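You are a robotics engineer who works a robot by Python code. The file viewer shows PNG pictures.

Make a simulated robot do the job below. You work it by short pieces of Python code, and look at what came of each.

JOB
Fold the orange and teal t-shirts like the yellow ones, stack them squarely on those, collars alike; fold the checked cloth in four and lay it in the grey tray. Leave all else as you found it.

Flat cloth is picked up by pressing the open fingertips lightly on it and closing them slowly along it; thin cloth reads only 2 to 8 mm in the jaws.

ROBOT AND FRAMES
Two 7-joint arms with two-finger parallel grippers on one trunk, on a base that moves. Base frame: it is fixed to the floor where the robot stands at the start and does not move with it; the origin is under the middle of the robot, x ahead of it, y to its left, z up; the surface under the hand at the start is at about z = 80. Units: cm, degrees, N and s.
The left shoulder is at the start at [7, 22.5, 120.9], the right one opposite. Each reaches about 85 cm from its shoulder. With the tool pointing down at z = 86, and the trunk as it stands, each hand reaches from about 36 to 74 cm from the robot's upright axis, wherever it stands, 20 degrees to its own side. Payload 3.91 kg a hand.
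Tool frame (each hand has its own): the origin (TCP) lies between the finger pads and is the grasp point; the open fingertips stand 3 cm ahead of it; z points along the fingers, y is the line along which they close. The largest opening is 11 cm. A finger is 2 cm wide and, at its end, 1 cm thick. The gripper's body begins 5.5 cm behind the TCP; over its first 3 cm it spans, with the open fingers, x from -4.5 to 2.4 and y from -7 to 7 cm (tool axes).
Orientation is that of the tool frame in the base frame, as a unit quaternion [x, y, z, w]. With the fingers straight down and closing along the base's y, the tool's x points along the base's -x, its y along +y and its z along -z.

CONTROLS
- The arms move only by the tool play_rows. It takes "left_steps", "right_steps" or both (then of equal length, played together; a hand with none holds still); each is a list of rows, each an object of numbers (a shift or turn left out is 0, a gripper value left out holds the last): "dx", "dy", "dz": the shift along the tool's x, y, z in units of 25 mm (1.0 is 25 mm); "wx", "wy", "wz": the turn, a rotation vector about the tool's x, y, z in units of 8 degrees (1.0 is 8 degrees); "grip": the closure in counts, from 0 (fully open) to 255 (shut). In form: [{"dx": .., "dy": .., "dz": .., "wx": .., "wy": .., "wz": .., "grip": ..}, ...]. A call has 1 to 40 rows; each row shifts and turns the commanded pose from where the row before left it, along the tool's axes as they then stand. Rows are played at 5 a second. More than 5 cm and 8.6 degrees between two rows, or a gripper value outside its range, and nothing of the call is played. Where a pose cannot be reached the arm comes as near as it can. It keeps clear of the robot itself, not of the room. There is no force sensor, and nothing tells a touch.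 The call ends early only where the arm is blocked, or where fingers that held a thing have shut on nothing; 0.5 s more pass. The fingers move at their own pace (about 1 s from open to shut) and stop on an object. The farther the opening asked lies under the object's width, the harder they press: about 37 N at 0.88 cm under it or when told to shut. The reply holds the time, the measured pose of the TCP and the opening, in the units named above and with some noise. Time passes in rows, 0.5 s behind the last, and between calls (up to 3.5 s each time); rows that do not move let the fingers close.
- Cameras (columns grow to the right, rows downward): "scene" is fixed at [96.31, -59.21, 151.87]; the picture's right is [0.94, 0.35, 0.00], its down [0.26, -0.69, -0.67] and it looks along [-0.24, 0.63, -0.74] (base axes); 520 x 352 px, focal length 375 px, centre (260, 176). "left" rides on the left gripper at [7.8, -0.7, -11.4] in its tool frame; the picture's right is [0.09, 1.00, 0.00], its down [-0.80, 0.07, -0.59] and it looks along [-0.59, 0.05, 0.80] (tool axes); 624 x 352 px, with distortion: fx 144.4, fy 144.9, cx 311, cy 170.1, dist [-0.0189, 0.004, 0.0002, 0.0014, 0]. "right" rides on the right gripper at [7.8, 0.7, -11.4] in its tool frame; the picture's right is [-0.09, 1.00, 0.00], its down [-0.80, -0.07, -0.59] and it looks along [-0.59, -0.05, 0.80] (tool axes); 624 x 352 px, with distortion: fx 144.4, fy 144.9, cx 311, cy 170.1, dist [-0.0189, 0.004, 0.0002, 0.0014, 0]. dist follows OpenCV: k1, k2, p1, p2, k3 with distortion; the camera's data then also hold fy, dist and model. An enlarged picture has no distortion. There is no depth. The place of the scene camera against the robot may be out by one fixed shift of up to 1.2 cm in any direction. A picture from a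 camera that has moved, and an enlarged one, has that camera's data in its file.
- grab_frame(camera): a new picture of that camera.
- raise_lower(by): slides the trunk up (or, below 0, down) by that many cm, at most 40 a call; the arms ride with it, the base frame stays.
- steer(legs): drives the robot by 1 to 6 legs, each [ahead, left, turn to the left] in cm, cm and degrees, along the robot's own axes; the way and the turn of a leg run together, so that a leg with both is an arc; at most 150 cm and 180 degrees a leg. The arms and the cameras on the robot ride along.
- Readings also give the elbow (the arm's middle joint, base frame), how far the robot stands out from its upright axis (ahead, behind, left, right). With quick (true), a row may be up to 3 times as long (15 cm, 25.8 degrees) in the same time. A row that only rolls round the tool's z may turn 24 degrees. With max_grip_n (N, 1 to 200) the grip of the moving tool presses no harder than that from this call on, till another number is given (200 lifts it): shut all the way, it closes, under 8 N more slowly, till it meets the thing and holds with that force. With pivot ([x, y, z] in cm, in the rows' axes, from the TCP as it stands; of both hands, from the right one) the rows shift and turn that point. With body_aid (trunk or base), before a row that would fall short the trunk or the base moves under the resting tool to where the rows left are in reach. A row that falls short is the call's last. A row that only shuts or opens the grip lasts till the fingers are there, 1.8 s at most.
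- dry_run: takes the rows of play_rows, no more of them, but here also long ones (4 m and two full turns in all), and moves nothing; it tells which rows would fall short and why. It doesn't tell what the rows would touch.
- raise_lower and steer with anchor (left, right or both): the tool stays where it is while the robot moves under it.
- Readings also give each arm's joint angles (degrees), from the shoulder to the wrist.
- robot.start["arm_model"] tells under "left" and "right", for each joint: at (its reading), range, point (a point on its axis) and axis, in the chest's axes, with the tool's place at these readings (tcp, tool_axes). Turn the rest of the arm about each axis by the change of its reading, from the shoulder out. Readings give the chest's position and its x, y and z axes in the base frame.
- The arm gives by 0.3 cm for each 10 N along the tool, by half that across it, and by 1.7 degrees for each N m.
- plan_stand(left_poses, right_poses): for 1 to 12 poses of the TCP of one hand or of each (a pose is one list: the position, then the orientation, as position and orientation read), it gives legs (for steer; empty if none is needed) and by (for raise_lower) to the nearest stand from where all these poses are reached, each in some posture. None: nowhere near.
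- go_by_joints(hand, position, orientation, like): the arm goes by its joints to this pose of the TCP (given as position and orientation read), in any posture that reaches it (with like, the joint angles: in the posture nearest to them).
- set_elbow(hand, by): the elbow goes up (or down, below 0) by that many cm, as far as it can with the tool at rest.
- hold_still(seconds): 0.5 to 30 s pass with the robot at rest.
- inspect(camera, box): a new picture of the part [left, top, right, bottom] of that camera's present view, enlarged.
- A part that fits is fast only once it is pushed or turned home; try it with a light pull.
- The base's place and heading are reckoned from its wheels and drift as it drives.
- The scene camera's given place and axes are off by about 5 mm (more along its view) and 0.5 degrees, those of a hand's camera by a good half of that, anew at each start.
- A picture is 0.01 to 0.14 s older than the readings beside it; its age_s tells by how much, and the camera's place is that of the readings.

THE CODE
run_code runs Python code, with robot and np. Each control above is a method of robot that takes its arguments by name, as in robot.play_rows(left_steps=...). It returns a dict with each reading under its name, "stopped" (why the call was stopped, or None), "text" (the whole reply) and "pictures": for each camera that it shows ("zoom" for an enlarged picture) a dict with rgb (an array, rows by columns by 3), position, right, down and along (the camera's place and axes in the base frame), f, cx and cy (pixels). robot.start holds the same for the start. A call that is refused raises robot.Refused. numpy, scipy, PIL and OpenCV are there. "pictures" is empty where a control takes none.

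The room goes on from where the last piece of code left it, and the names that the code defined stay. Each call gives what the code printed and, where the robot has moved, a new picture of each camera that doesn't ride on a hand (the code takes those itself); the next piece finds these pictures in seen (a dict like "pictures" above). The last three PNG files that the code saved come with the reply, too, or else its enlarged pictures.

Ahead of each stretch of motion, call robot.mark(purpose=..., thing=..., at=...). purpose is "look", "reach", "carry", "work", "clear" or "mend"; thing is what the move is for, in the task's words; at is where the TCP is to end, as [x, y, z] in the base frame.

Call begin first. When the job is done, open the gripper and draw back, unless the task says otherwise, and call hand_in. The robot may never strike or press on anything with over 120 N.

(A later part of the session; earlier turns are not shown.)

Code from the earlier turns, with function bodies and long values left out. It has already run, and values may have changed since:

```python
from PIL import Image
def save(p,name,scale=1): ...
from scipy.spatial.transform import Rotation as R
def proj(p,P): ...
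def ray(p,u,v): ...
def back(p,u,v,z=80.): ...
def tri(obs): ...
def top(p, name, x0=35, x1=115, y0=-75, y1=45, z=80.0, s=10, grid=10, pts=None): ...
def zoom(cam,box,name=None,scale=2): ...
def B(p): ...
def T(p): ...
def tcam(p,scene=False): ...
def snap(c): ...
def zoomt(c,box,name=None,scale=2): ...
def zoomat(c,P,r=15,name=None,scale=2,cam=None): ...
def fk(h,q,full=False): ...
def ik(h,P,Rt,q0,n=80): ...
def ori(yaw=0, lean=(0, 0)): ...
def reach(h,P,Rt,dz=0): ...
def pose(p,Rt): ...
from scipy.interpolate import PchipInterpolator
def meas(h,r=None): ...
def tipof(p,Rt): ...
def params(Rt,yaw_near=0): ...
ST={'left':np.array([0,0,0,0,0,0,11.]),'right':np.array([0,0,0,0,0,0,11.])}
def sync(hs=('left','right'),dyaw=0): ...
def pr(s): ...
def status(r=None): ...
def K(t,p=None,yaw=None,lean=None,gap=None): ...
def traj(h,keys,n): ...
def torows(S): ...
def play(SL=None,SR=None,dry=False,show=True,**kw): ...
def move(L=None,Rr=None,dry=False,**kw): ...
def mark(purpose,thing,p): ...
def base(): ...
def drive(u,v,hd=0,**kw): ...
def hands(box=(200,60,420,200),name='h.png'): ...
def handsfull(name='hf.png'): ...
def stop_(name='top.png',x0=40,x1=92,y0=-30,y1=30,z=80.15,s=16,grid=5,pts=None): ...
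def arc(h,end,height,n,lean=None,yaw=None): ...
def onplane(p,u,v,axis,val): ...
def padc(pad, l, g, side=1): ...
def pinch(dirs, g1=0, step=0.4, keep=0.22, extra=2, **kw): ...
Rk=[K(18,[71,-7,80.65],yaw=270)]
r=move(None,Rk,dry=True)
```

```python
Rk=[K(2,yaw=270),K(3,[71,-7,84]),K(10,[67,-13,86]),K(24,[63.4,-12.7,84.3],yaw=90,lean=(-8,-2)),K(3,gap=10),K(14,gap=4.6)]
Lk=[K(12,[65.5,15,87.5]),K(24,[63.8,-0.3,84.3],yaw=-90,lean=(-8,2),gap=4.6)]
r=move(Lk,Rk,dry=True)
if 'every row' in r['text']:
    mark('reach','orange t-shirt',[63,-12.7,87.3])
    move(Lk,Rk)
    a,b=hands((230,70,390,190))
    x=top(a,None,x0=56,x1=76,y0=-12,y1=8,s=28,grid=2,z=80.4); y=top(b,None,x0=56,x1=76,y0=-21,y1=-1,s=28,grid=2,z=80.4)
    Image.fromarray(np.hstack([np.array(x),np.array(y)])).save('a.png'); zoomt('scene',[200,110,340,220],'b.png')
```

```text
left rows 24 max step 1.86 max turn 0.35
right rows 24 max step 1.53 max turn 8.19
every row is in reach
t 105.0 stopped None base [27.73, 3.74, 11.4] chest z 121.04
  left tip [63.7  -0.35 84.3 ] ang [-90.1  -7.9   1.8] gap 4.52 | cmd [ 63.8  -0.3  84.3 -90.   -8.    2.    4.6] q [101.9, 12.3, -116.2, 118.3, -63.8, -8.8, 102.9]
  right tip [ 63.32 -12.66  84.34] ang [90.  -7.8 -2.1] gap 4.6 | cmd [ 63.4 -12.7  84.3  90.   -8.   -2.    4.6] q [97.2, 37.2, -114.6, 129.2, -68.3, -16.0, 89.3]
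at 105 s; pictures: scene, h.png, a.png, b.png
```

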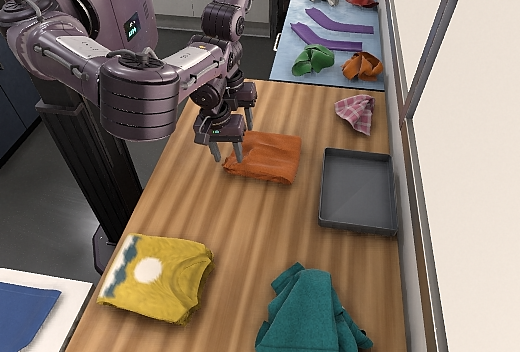

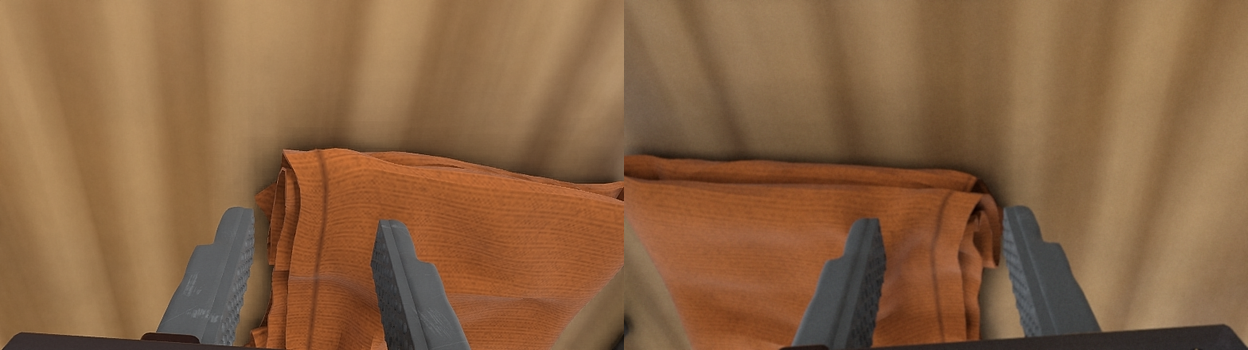

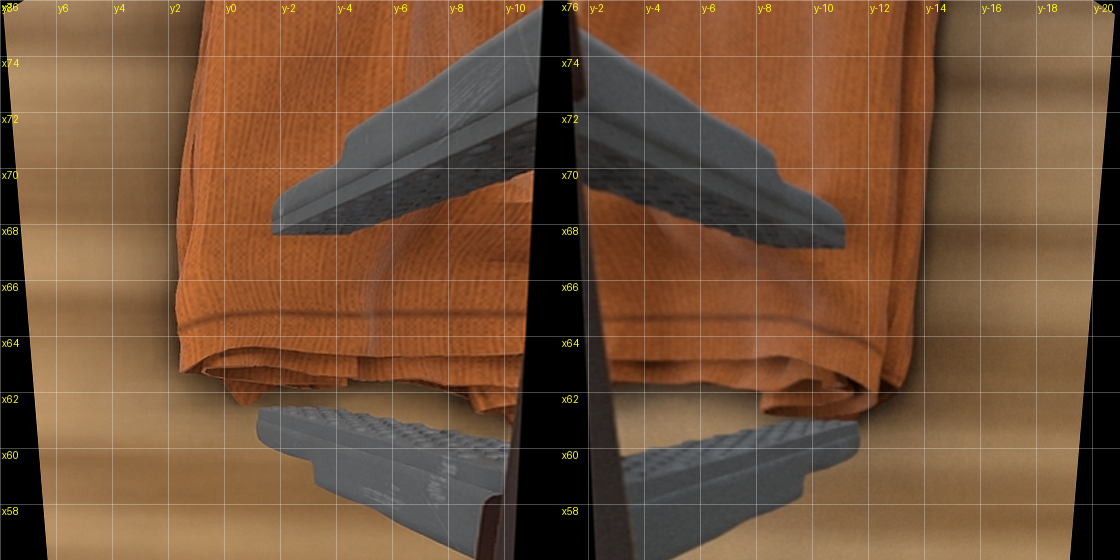

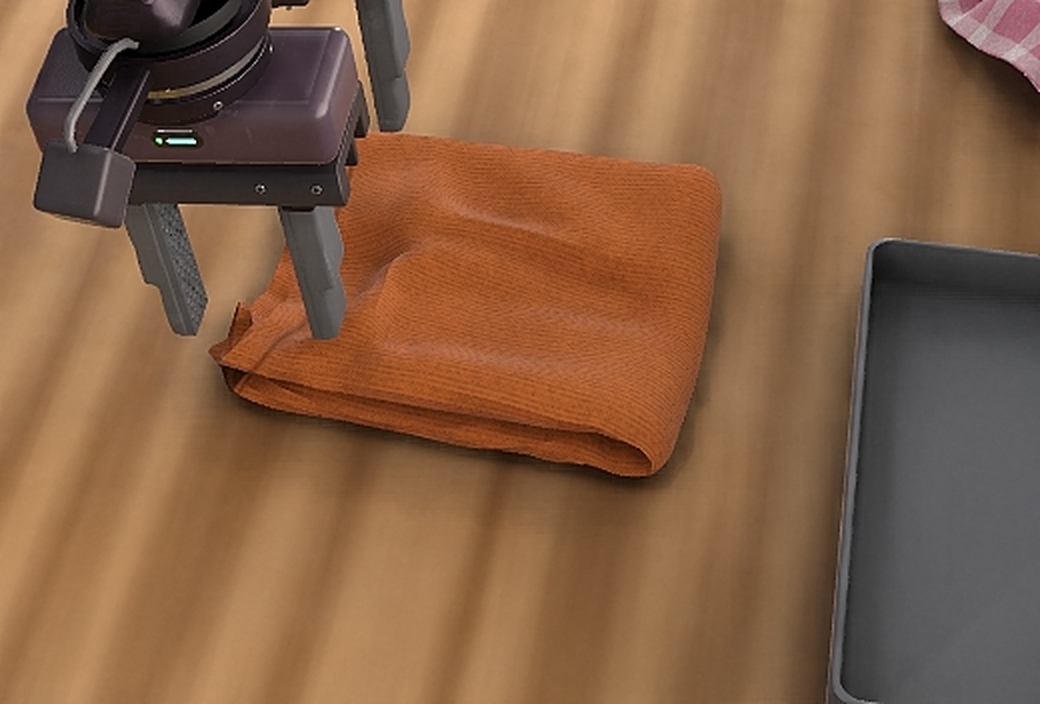

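```python
def estate(pad,d,g,hd,lmax,side,yaw):
    # pad: pad edge of the inner finger; d: unit from the outer to the inner finger
    d=np.array(d,float); d/=np.linalg.norm(d); l=min(np.radians(lmax),np.arcsin(min(1,hd/max(g,1e-3))))
    c=np.array(pad,float)-g/2*np.array([d[0]*np.cos(l),d[1]*np.cos(l),np.sin(l)])
    ln=-d*np.degrees(l)+np.array(side,float)
    return np.r_[c,yaw,ln,g]
def eclose(spec,step=0.4,gend=0.5,extra=2,**kw):
    out={}; n=int(np.ceil(max(s['g'] for s in spec.values())/step))
    for h,s in spec.items():
        nh=int(np.ceil(s['g']/step)); g=np.r_[np.full(n-nh,s['g']),np.linspace(s['g'],0,nh+1),np.zeros(extra)]
        gl=np.r_[g[0],g[:-1]]*0.7+g*0.3
        S=np.array([estate(s['pad'],s['d'],max(x,s.get('gend',gend)),s['hd'],s['lmax'],s['side'],s['yaw']) for x in gl]); S[:,6]=g; S[0]=ST[h]; out[h]=S
    return play(out.get('left'),out.get('right'),**kw)
def edown(spec,n=6,above=1.0,**kw):
    ks={}
    for h,s in spec.items():
        e=estate(s['pad'],s['d'],s['g'],s['hd'],s['lmax'],s['side'],s['yaw'])
        ks[h]=[K(n-2,e[:3]+[0,0,above],yaw=e[3],lean=e[4:6],gap=e[6]),K(n,e[:3])]
    return move(ks.get('left'),ks.get('right'),**kw)
sync()
spec={'left':dict(pad=[65.6,-0.1,80.62],d=(1,0),g=4.6,hd=0.75,lmax=16,side=(0,2.5),yaw=-90,gend=0.9),
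      'right':dict(pad=[65.4,-12.0,80.62],d=(1,0),g=4.6,hd=0.75,lmax=16,side=(0,-2.5),yaw=90,gend=0.9)}
r=edown(spec,dry=True)
if 'every row' in r['text']:
    mark('reach','orange t-shirt',[62.6,-12,83.3])
    edown(spec)
    hands((250,110,370,180),'a.png')
    mark('work','orange t-shirt',[64,-12,83.6])
    eclose(spec)
    hands((250,110,370,180),'b.png'); zoomt('scene',[200,110,340,220],'c.png')
```

```text
left rows 6 max step 1.03 max turn 0.41
right rows 6 max step 1.06 max turn 0.41
every row is in reach
t 106.4 stopped None base [27.73, 3.74, 11.4] chest z 121.1
  left tip [63.34 -0.15 80.56] ang [-90.1  -9.7   2.8] gap 4.49 | cmd [ 63.33  -0.1   80.24 -90.    -9.38   2.5    4.6 ] q [96.9, 11.6, -120.3, 116.6, -60.2, -16.5, 101.1]
  right tip [ 63.16 -11.95  80.6 ] ang [89.9 -9.6 -2.6] gap 4.6 | cmd [ 63.13 -12.    80.24  90.    -9.38  -2.5    4.6 ] q [91.4, 35.0, -117.5, 125.8, -63.9, -23.9, 86.9]
t 114.5 stopped None base [27.73, 3.74, 11.4] chest z 120.63
  left tip [65.1  -0.1  80.64] ang [-89.8 -16.3   2.4] gap 0.74 | cmd [ 65.17  -0.1   80.5  -90.   -16.     2.5    0.  ] q [98.7, 9.3, -121.9, 117.5, -60.6, -22.3, 104.4]
  right tip [ 64.87 -11.89  80.66] ang [ 90.  -16.2  -2.9] gap 0.66 | cmd [ 64.97 -12.    80.5   90.   -16.    -2.5    0.  ] q [92.6, 34.4, -119.2, 127.1, -62.5, -30.8, 87.7]
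at 115 s; pictures: scene, a.png, b.png, c.png
```

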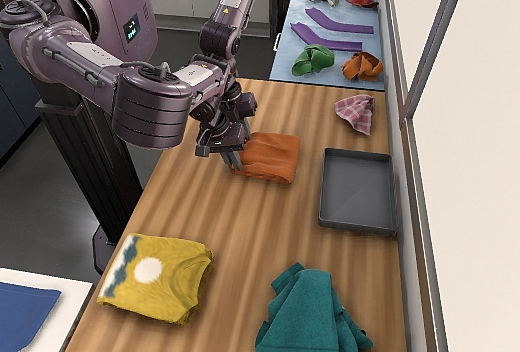

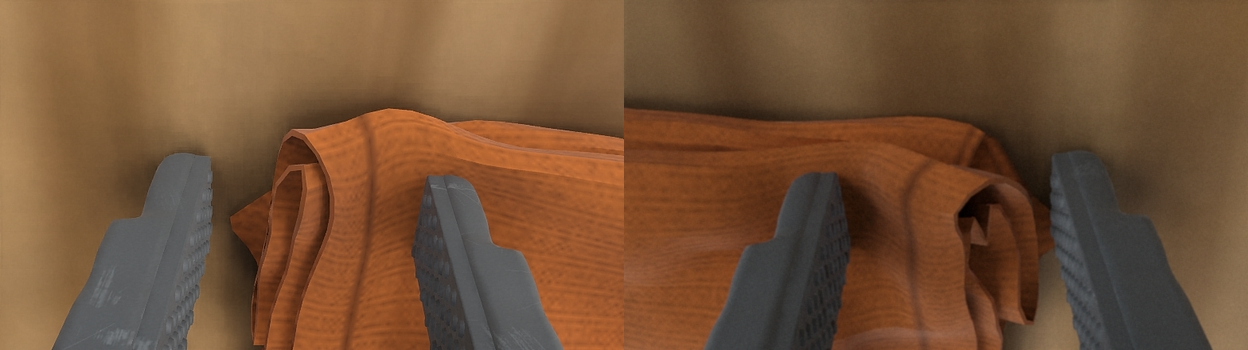

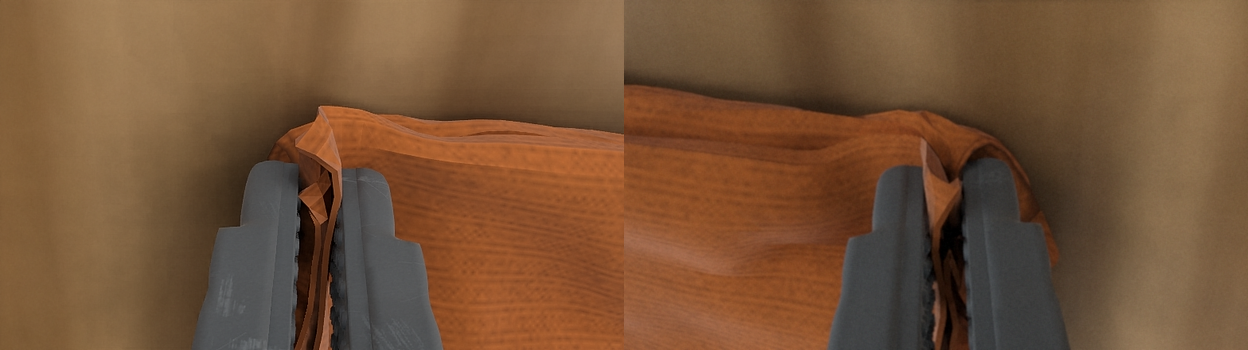

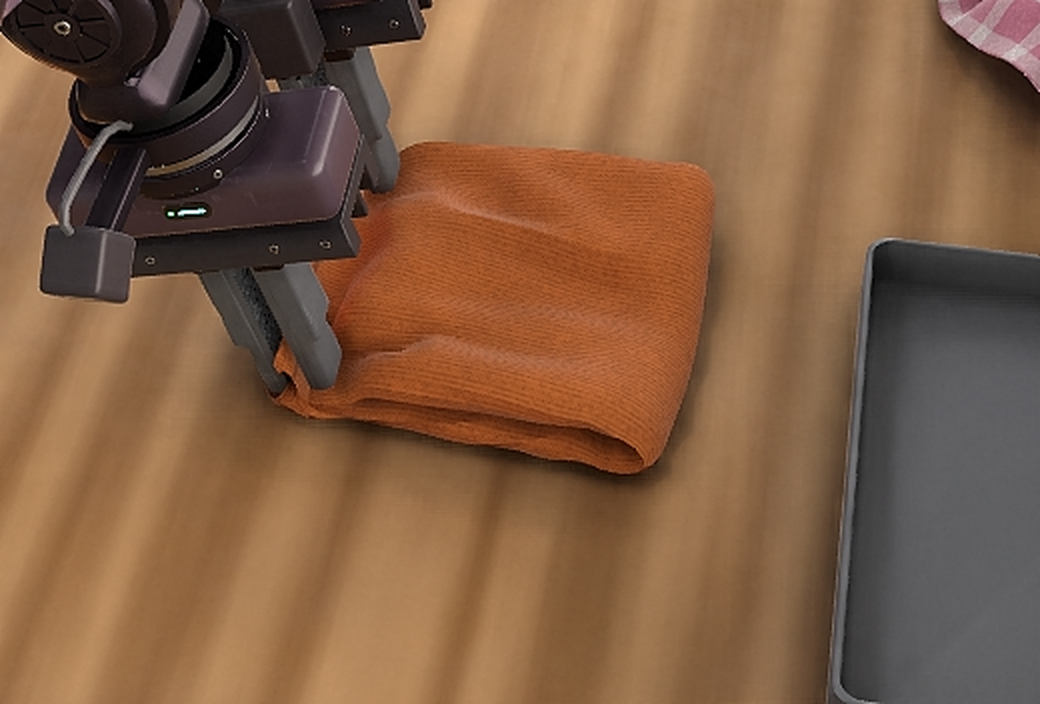

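```python
mark('carry','orange t-shirt',[67,-12,90])
move([K(6,[66.8,-0.1,86.5],lean=(-14,2.5))],[K(6,[66.6,-12,86.5],lean=(-14,-2.5))])
hands((230,90,390,190),'b.png'); zoomt('scene',[200,100,320,200],'c.png');
```

```text
t 116.2 stopped None base [27.73, 3.74, 11.4] chest z 120.92
  left tip [66.82 -0.16 86.53] ang [-89.9 -14.5   2.6] gap 0.59 | cmd [ 66.8  -0.1  86.5 -90.  -14.    2.5   0. ] q [104.9, 13.8, -115.3, 119.5, -64.9, -12.6, 103.0]
  right tip [ 66.58 -11.96  86.5 ] ang [ 90.1 -14.2  -2.5] gap 0.62 | cmd [ 66.6 -12.   86.5  90.  -14.   -2.5   0. ] q [100.1, 36.3, -113.1, 129.0, -69.2, -18.6, 90.0]
at 116 s; pictures: scene, b.png, c.png
```

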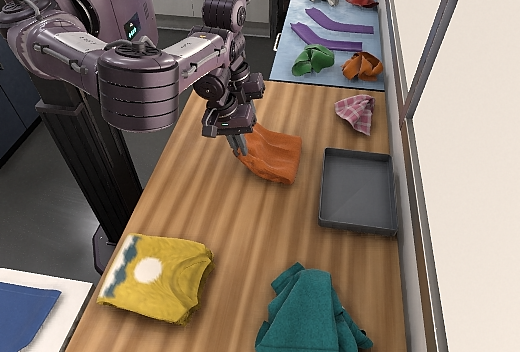

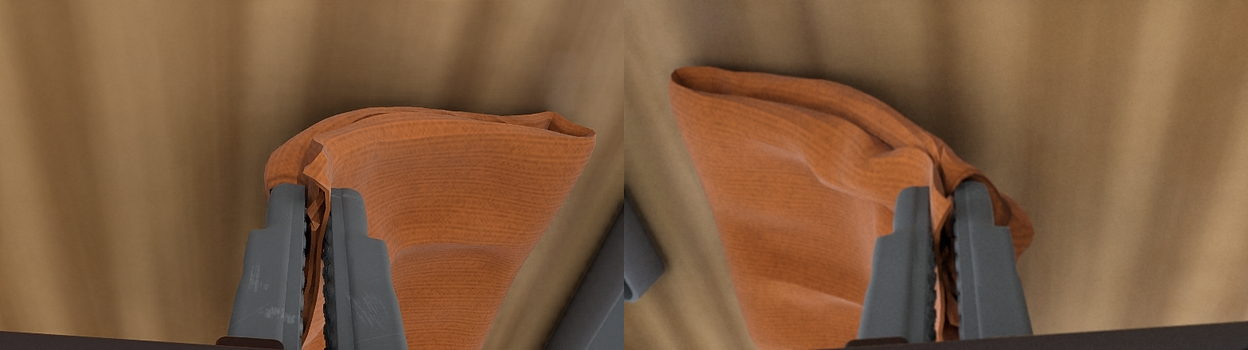

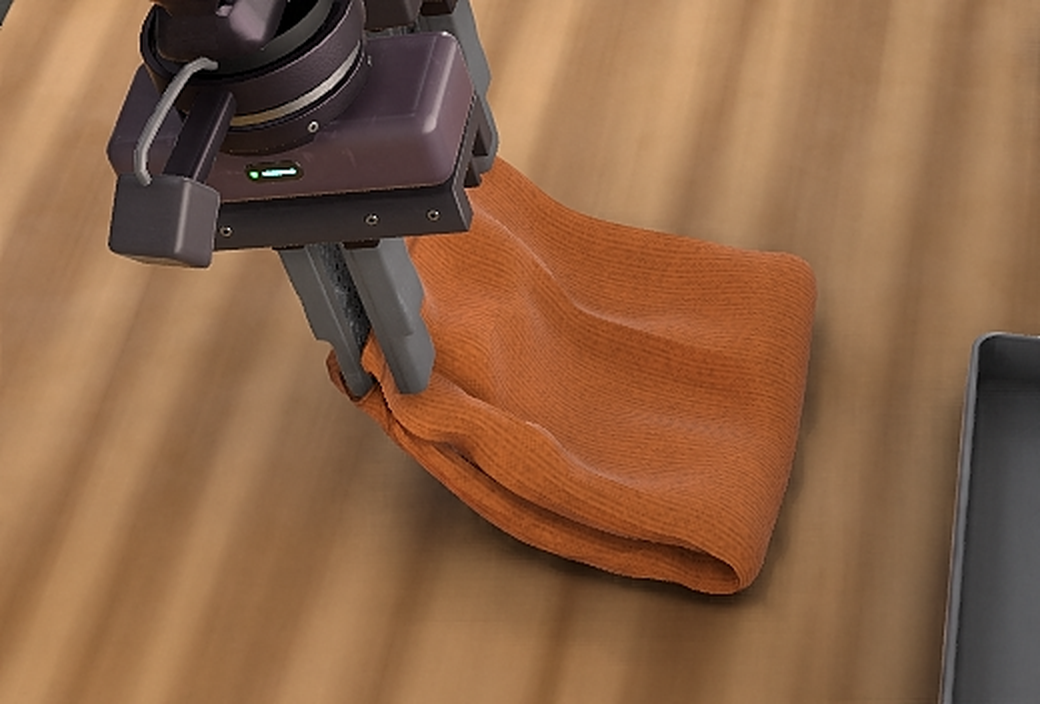

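```python
mark('carry','orange t-shirt',[60,-48,105])
move([K(4,[70,-0.1,93]),K(10,[72,-0.1,102.5],lean=(0,2.5))],[K(4,[69.8,-12,93]),K(10,[72,-12,102.5],lean=(0,-2.5))])
zoomt('scene',[180,30,330,200],'a.png')
def reach_at(h,tip,yaw,lean,bu,bv,hd,dz=0):
    Rz=R.from_euler('z',-hd,degrees=True).as_matrix(); Rt=ori(yaw,lean); P=np.array(tip)-3*Rt[:,2]
    q,e=reach(h,Rz@(P-[bu,bv,0]),Rz@Rt,dz); return np.round(q),round(e,2)
for st in[(24,-16,-30),(24,-18,-35),(26,-18,-40)]:
    print(st)
    for h,v,yw,lv in(('left',-39.3,-90,2.5),('right',-51.2,90,-2.5)):
        print(h,reach_at(h,[46.5,v,100],yw,(0,lv),*st),reach_at(h,[62.5,v,85],yw,(30,lv),*st))
```

```text
t 118.9 stopped None base [27.73, 3.74, 11.4] chest z 120.83
  left tip [ 71.94  -0.06 102.49] ang [-89.8  -0.3   2.7] gap 0.51 | cmd [ 72.   -0.1 102.5 -90.    0.    2.5   0. ] q [125.8, 16.4, -110.6, 103.5, -69.2, 30.6, 87.3]
  right tip [ 71.95 -11.9  102.48] ang [89.9 -0.3 -2.7] gap 0.62 | cmd [ 72.  -12.  102.5  90.    0.   -2.5   0. ] q [128.5, 31.8, -114.7, 112.0, -72.0, 28.7, 78.7]
(24, -16, -30)
left (array([115.,   1., -94., 110., -76.,  21., 142.]), np.float64(0.0)) (array([  87.,   12., -105.,   69.,  -73.,   33.,   87.]), np.float64(0.01))
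right (array([ 124.,   53., -110.,  128.,  -82.,   22.,   43.]), np.float64(0.01)) (array([  96.,  -10., -145.,   45.,  -82.,   55.,   12.]), np.float64(1.4))
(24, -18, -35)
left (array([116.,   9., -94., 119., -75.,  21., 148.]), np.float64(0.0)) (array([  88.,   25., -105.,   81.,  -71.,   31.,   92.]), np.float64(0.02))
right (array([ 118.,   44., -104.,  125.,  -82.,   22.,   45.]), np.float64(0.02)) (array([  95.,  -18., -145.,   41.,  -82.,   57.,   13.]), np.float64(2.1))
(26, -18, -40)
left (array([117.,  11., -94., 123., -75.,  21., 155.]), np.float64(0.0)) (array([  88.,   34., -105.,   91.,  -67.,   28.,   98.]), np.float64(0.0))
right (array([ 116.,   41., -101.,  124.,  -82.,   22.,   43.]), np.float64(0.01)) (array([  97.,  -21., -145.,   45.,  -78.,   57.,   16.]), np.float64(2.31))
at 120 s; pictures: scene, a.png
```

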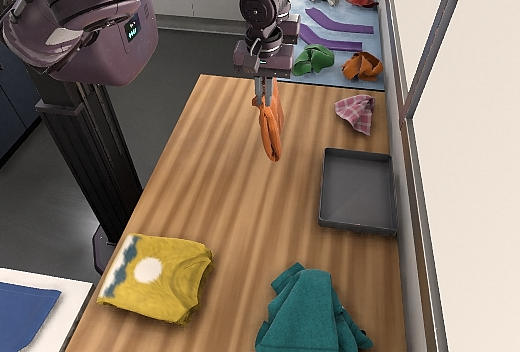

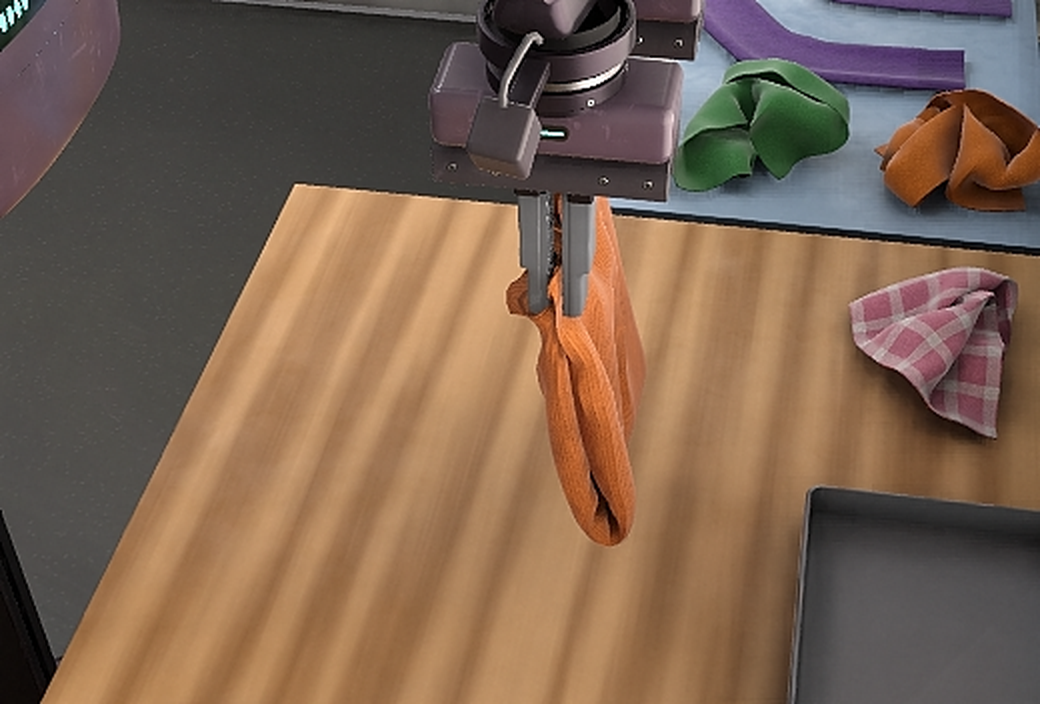

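```python
for st in[(26,-19,-15),(26,-19,-22),(28,-19,-25),(24,-19,-18)]:
    print(st)
    for h,v,yw,lv in(('left',-39.3,-90,2.5),('right',-51.2,90,-2.5)):
        print(h,reach_at(h,[46.5,v,100],yw,(5,lv),*st),reach_at(h,[62.5,v,85],yw,(30,lv),*st))
hands((230,90,390,190),'b.png');
```

```text
(26, -19, -15)
left (array([114.,  -9., -90., 106., -73.,  24., 134.]), np.float64(0.0)) (array([  87.,   -7., -108.,   58.,  -76.,   37.,   81.]), np.float64(0.01))
right (array([ 154.,   66., -139.,  142.,  -82.,   30.,   52.]), np.float64(0.55)) (array([ 101.,   20., -132.,   74.,  -82.,   39.,   29.]), np.float64(0.01))
(26, -19, -22)
left (array([114.,  -2., -91., 111., -73.,  23., 139.]), np.float64(0.02)) (array([  87.,    6., -105.,   70.,  -74.,   33.,   87.]), np.float64(0.0))
right (array([ 136.,   59., -120.,  138.,  -82.,   28.,   52.]), np.float64(0.02)) (array([  99.,    6., -135.,   64.,  -82.,   45.,   24.]), np.float64(0.03))
(28, -19, -25)
left (array([114.,  -1., -90., 114., -72.,  23., 145.]), np.float64(0.0)) (array([  87.,   12., -104.,   79.,  -71.,   30.,   93.]), np.float64(0.02))
right (array([ 134.,   58., -118.,  139.,  -82.,   28.,   52.]), np.float64(0.02)) (array([ 100.,    5., -133.,   67.,  -82.,   44.,   25.]), np.float64(0.02))
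(24, -19, -18)
left (array([114.,  -4., -92., 107., -74.,  24., 133.]), np.float64(0.0)) (array([  88.,   -3., -108.,   57.,  -77.,   38.,   79.]), np.float64(0.02))
right (array([ 140.,   61., -125.,  137.,  -82.,   28.,   52.]), np.float64(0.02)) (array([  99.,    9., -137.,   63.,  -82.,   47.,   23.]), np.float64(0.01))
at 120 s; pictures: b.png
```

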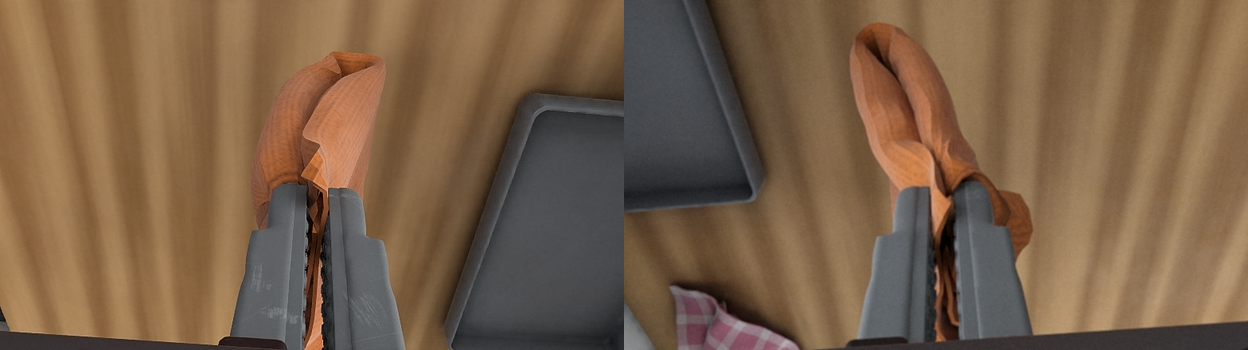

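```python
drive(24,-18,-22)
a,b=handsfull()
x=top(a,None,x0=40,x1=72,y0=-60,y1=-28,s=18,grid=2,z=83); y=top(b,None,x0=40,x1=72,y0=-60,y1=-28,s=18,grid=2,z=83)
Image.fromarray(np.hstack([np.array(x),np.array(y)])).save('a.png'); zoomt('scene',[80,120,300,340],'b.png');
```

```text
t 121.9 stopped None base [27.19, -12.8, -10.8] chest z 120.83
  left tip [ 65.08 -33.33 102.48] ang [-112.4    1.     2.6] gap 0.51 | cmd [  65.08  -33.33  102.48 -112.4     0.95    2.59    0.  ] q [125.8, 16.3, -110.6, 103.4, -69.2, 30.8, 87.0]
  right tip [ 60.63 -44.29 102.46] ang [67.7 -1.2 -2.3] gap 0.62 | cmd [ 60.63 -44.29 102.46  67.68  -1.21  -2.34   0.  ] q [128.5, 31.6, -114.7, 111.9, -72.2, 28.9, 78.6]
(array([ 24.18597098, -17.837458  ]), -22.0)
at 123 s; pictures: scene, hf.png, a.png, b.png
```

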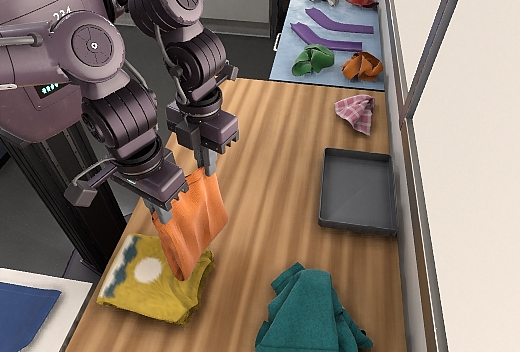

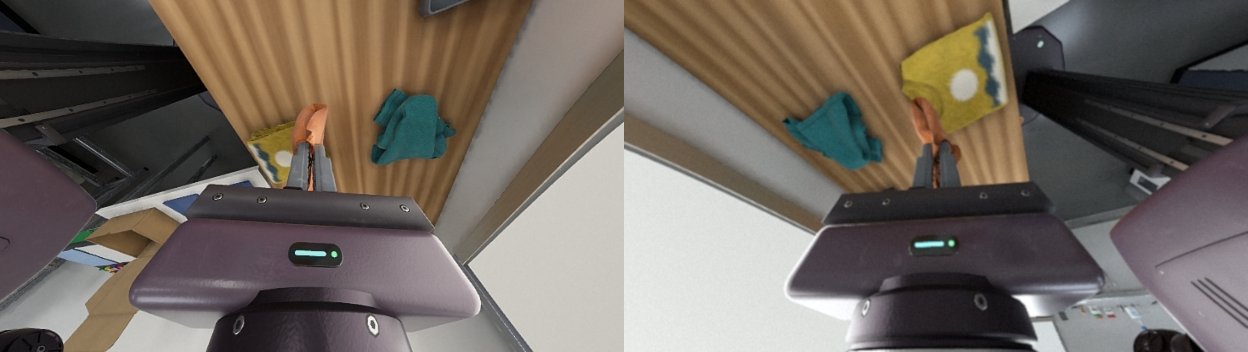

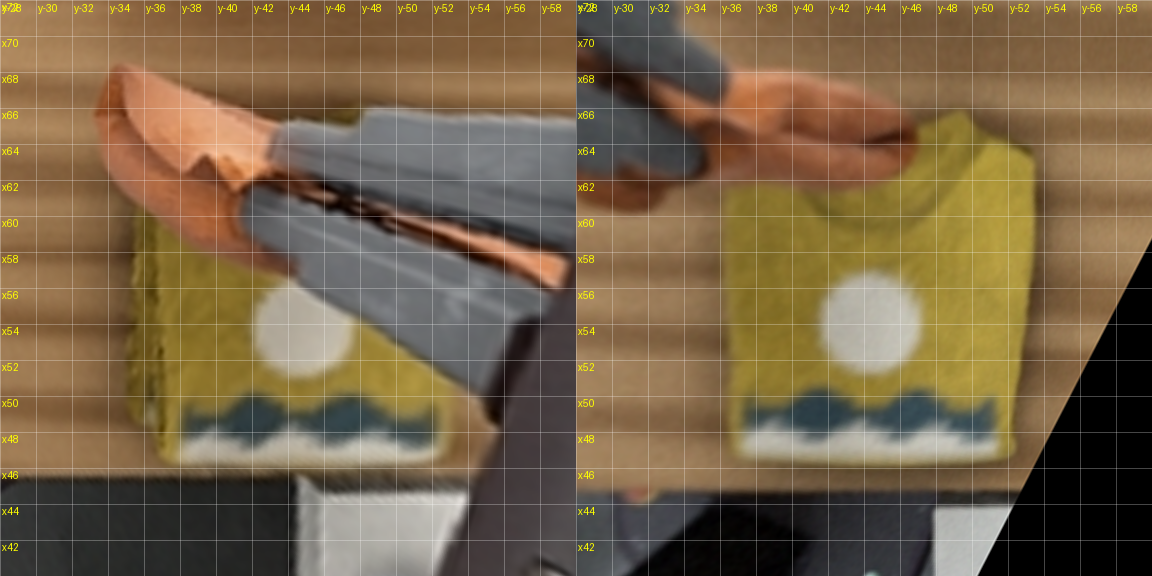

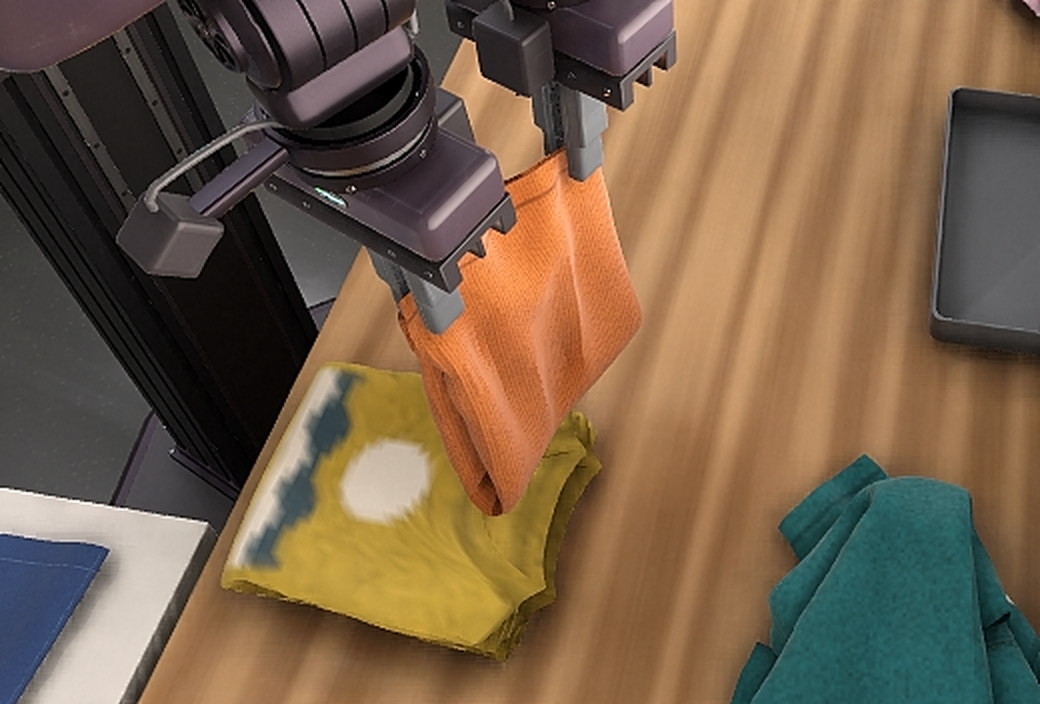

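```python
zs=zoomt('scene',[80,120,300,340])
def viaTop(p,u,v,z): 
    q=proj(p,np.array([u,v,z])); return (p,q[0],q[1])
print('right bottom',tri([(zs,497/2,514/2),viaTop(b,64.2,-46.8,83)]))
print('left bottom',tri([(zs,639/2,328/2),viaTop(a,67.3,-33.9,83)]))
TL1=zoomt('left',[355,75,475,180],'a.png'); TR1=zoomt('right',[145,80,275,180],'b.png')
```

```text
right bottom (array([ 63.09031841, -47.66327311,  87.30543162]), [0.29, 0.29])
left bottom (array([ 67.61389153, -33.01345023,  86.09205567]), [0.27, 0.27])
at 123 s; pictures: a.png, b.png
```

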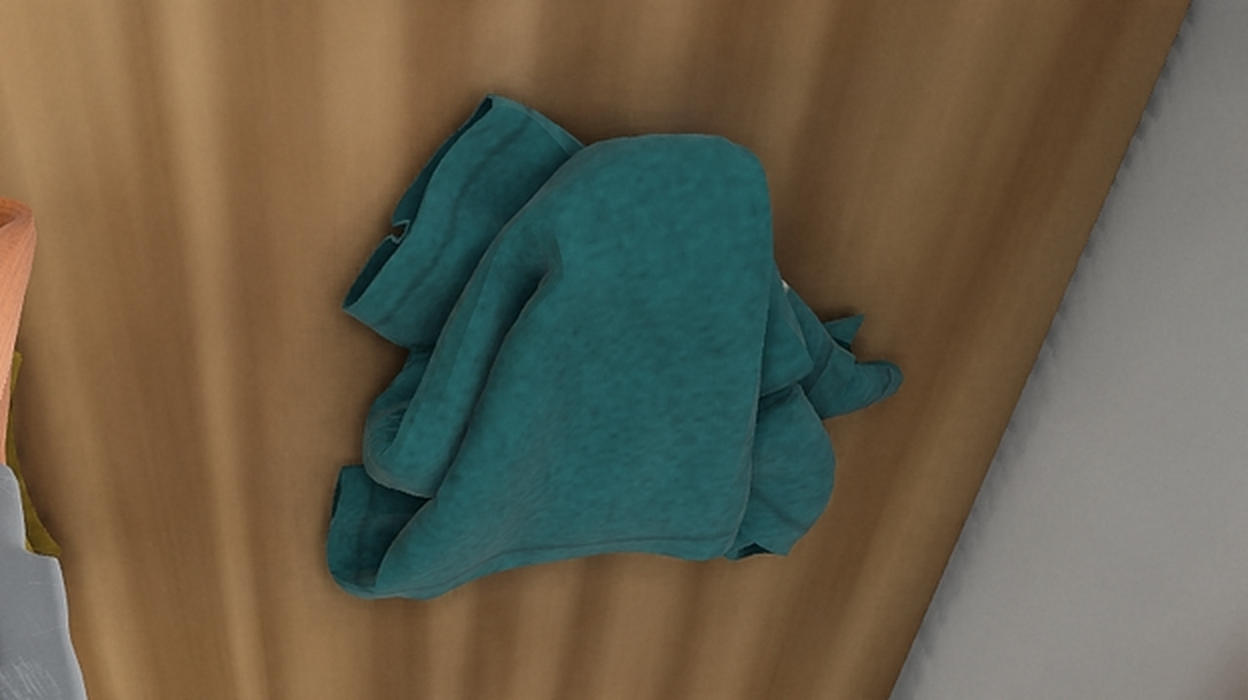

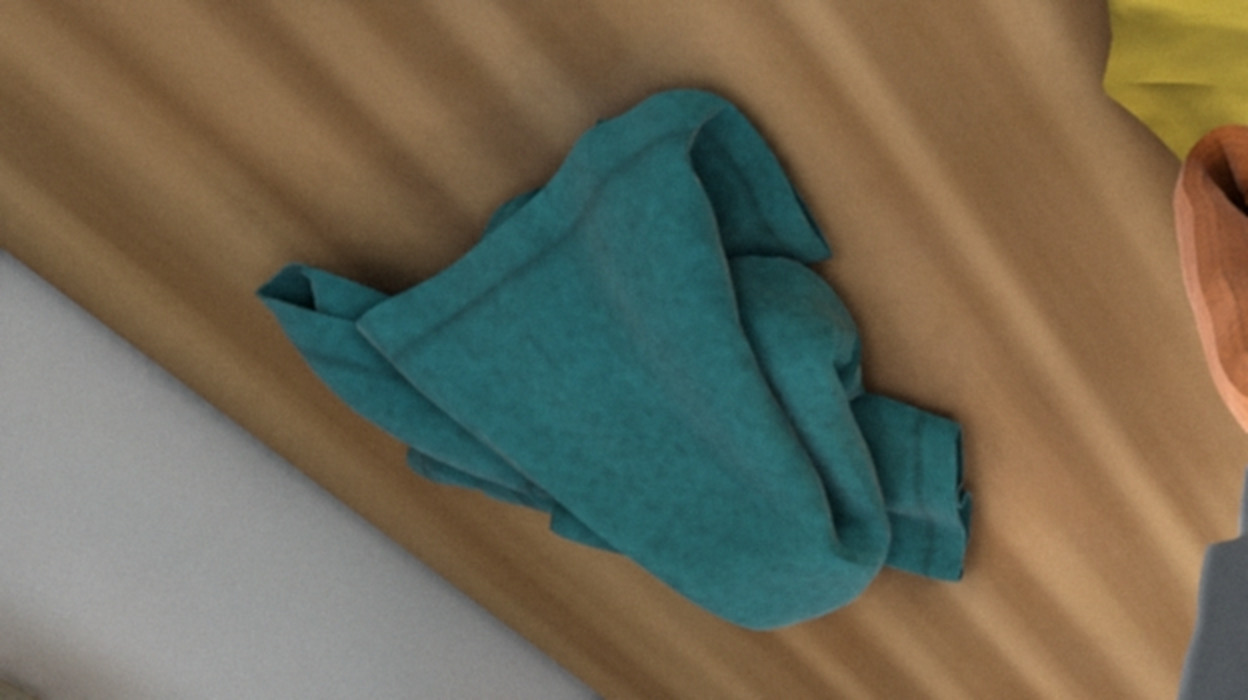

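```python
def pair(keys,half,yaws=(-90,90),side=2.5,gap=None):
    # keys: (t, mid u, mid v, z, turn, lean ahead); both hands move as one
    n=int(keys[-1][0]); l,r=ST['left'],ST['right']
    d=l[:2]-r[:2]; a0=np.degrees(np.arctan2(d[1],d[0]))-90; m=(l[:3]+r[:3])/2
    f=np.array([np.cos(np.radians(a0)),np.sin(np.radians(a0))])
    k0=[0,*m,a0,((l[4:6]+r[4:6])/2)@f,np.linalg.norm(d)/2]
    ks=np.array([k0]+[list(k)+([half] if len(k)==6 else []) for k in keys],float)
    ks[0,4]+=360*round((ks[1,4]-ks[0,4])/360)
    ts=ks[:,0]; F=PchipInterpolator(np.r_[-1,ts,n+1],np.r_[ks[:1,1:],ks[:,1:],ks[-1:,1:]])(np.arange(n+1))
    out=[]
    for h,sg,yw in(('left',1,yaws[0]),('right',-1,yaws[1])):
        a=np.radians(F[:,3]); f=np.c_[np.cos(a),np.sin(a)]; s=np.c_[-np.sin(a),np.cos(a)]
        S=np.c_[F[:,:2]+sg*F[:,5:6]*s,F[:,2],yw+F[:,3],f*F[:,4:5]+sg*side*s,np.full(n+1,ST[h][6] if gap is None else gap)]
        S+=np.outer(np.clip(1-np.arange(n+1)/min(n,10),0,1),ST[h]-S[0])
        out.append(S)
    return out
SL,SR=pair([(12,45.3,-44.55,100.6,0,8)],5.95)
r=play(SL,SR,dry=True)
if 'every row' in r['text']:
    mark('carry','orange t-shirt',[45.7,-50.5,103.6])
    play(SL,SR)
    a,b=hands((200,40,420,190)); zs=zoomt('scene',[40,170,240,345],'b.png');
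```

```text
left rows 12 max step 2.51 max turn 2.92
right rows 12 max step 2.01 max turn 2.96
every row is in reach
t 126.0 stopped None base [27.19, -12.8, -10.7] chest z 120.76
  left tip [ 45.34 -38.51 100.57] ang [-89.9   8.1   2.4] gap 0.51 | cmd [ 45.3 -38.6 100.6 -90.    8.    2.5   0. ] q [116.6, 0.2, -92.9, 110.7, -69.1, 27.4, 138.3]
  right tip [ 45.36 -50.4  100.6 ] ang [89.9  8.2 -2.8] gap 0.62 | cmd [ 45.3 -50.5 100.6  90.    8.   -2.5   0. ] q [142.1, 53.5, -127.2, 134.5, -78.4, 33.2, 51.0]
at 126 s; pictures: scene, h.png, b.png
```

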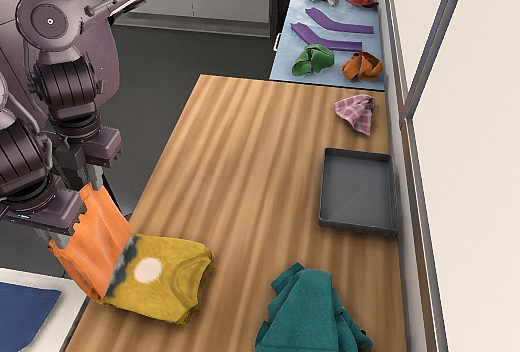

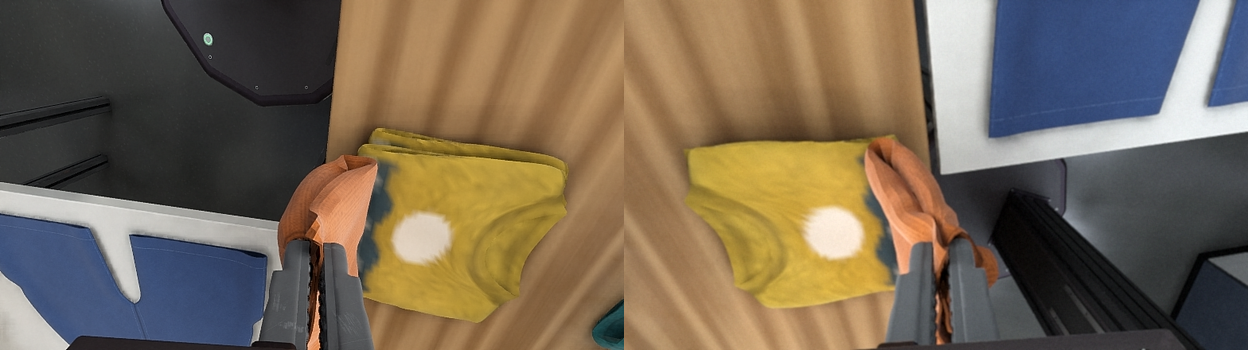

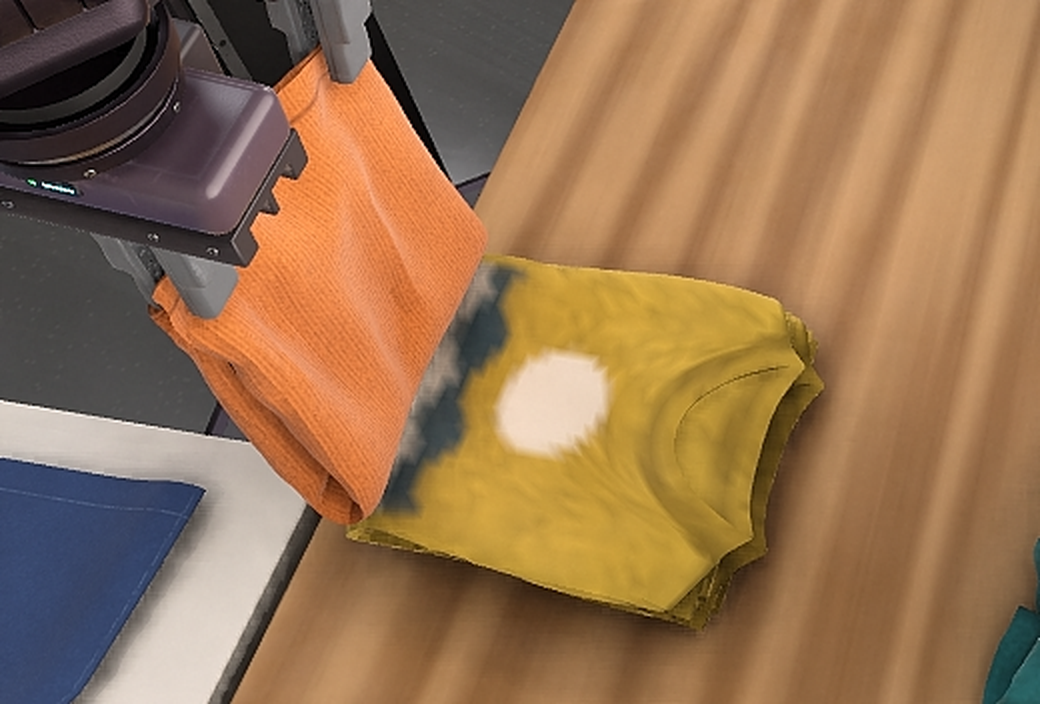

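```python
print('right bottom',tri([(zs,345/2,521/2),(b,880-624,140)]))
print('left bottom front',tri([(zs,487/2,240/2),(a,377,161)]))
print('yellow near right',tri([(zs,346/2,533/2),(b,893-624,137)]))
print('yellow sun',tri([(zs,552/2,403/2),(b,834-624,232),(a,421,237)]))
```

```text
right bottom (array([ 47.68970545, -52.89685716,  85.06009245]), [0.3, 0.3])
left bottom front (array([ 48.23441151, -37.59060129,  85.35412093]), [0.07, 0.07])
yellow near right (array([ 46.61297241, -52.45248897,  82.36754979]), [0.31, 0.31])
yellow sun (array([ 54.05717654, -44.7050858 ,  83.07100516]), [0.25, 0.23, 0.12])
at 126 s; pictures: none, as the robot has not moved
```

```python
SL,SR=pair([(3,45.2,-44.3,99.0,0,10),(8,52.2,-44.4,97.9,0,17),(13,57.8,-44.5,94.5,0,23),(17,61.2,-44.6,90,0,28),(22,62.7,-44.7,84.8,0,30)],5.95)
r=play(SL,SR,dry=True)
if 'every row' in r['text']:
    mark('carry','orange t-shirt',[64.2,-50.6,87.4])
    play(SL,SR)
    a,b=hands((160,40,460,200)); zs=zoomt('scene',[70,190,250,345],'b.png');
```

```text
left rows 22 max step 1.93 max turn 1.56
right rows 22 max step 1.93 max turn 1.56
every row is in reach
t 131.2 stopped None base [27.19, -12.8, -10.7] chest z 120.78
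  left tip [ 62.89 -38.54  84.92] ang [-90.1  30.2   2.4] gap 0.51 | cmd [ 62.7  -38.75  84.8  -90.    30.     2.5    0.  ] q [96.8, 2.4, -121.2, 70.3, -57.9, 46.2, 94.5]
  right tip [ 62.95 -50.43  85.04] ang [89.8 30.1 -2.3] gap 0.62 | cmd [ 62.7  -50.65  84.8   90.    30.    -2.5    0.  ] q [101.4, -0.6, -144.6, 59.5, -76.5, 55.1, 24.0]
at 132 s; pictures: scene, h.png, b.png
```

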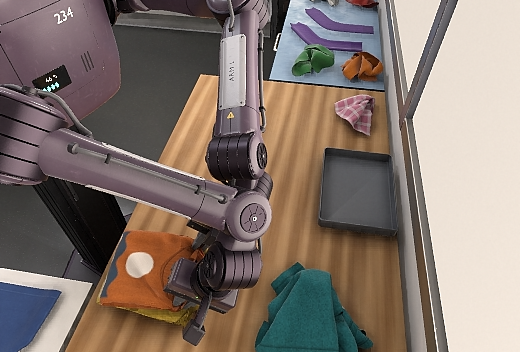

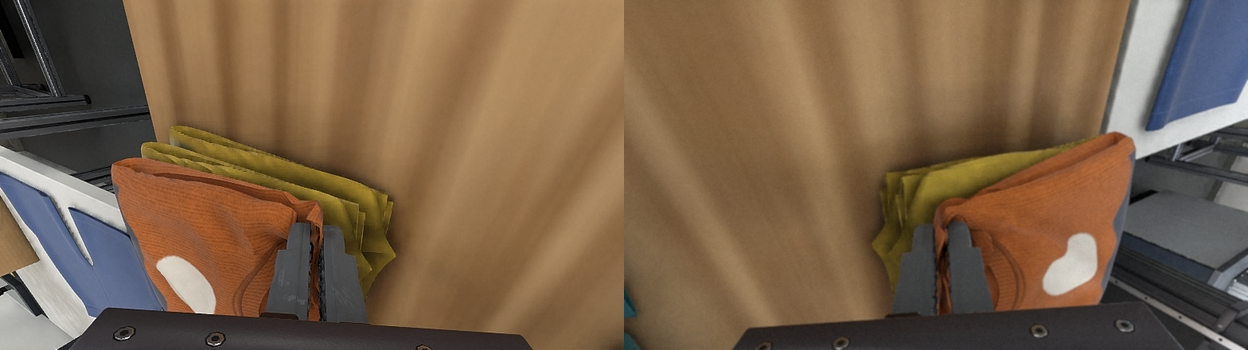

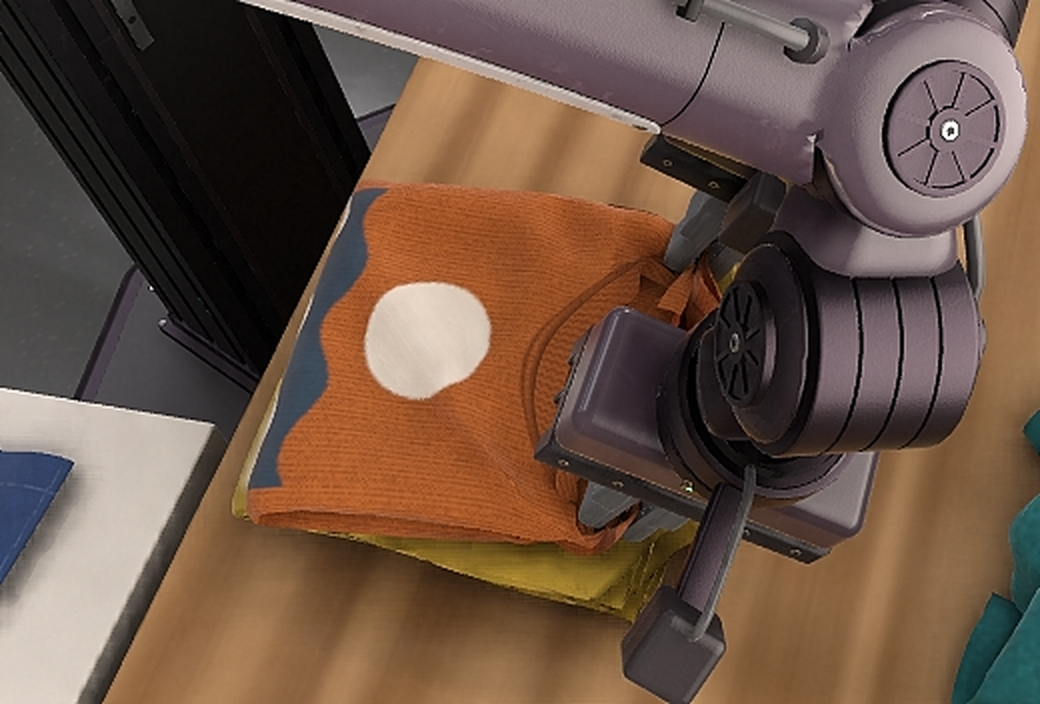

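```python
print('orange near right',tri([(zs,250/2,518/2),(b,1118-624,133)]))
print('orange near left',tri([(zs,362/2,184/2),(a,113,165)]))
print('orange sun',tri([(zs,427/2,340/2),(b,1070-624,267)]))
print('orange right shoulder',tri([(zs,603/2,551/2),(b,948-624,200)]))
print('yellow right shoulder',back(b,897-624,175,82.7))
print('yellow left shoulder',back(a,360,207,82.7),'orange left',back(a,312,202,85))
zoomt('left',[260,100,360,170],'a.png');zoomt('right',[260,100,360,170],'b.png');
```

```text
orange near right (array([ 48.54944368, -53.41309094,  84.65133592]), [0.31, 0.31])
orange near left (array([ 46.88616281, -38.0539519 ,  85.69241524]), [0.22, 0.22])
orange sun (array([ 53.88725064, -45.97004781,  87.23781797]), [0.21, 0.21])
orange right shoulder (array([ 64.27882769, -54.1677399 ,  88.58268071]), [0.05, 0.05])
yellow right shoulder [ 63.89879545 -53.52224268  82.7       ]
yellow left shoulder [ 64.42346435 -36.96439714  82.7       ] orange left [ 62.65378196 -36.39009073  85.        ]
at 132 s; pictures: a.png, b.png
```

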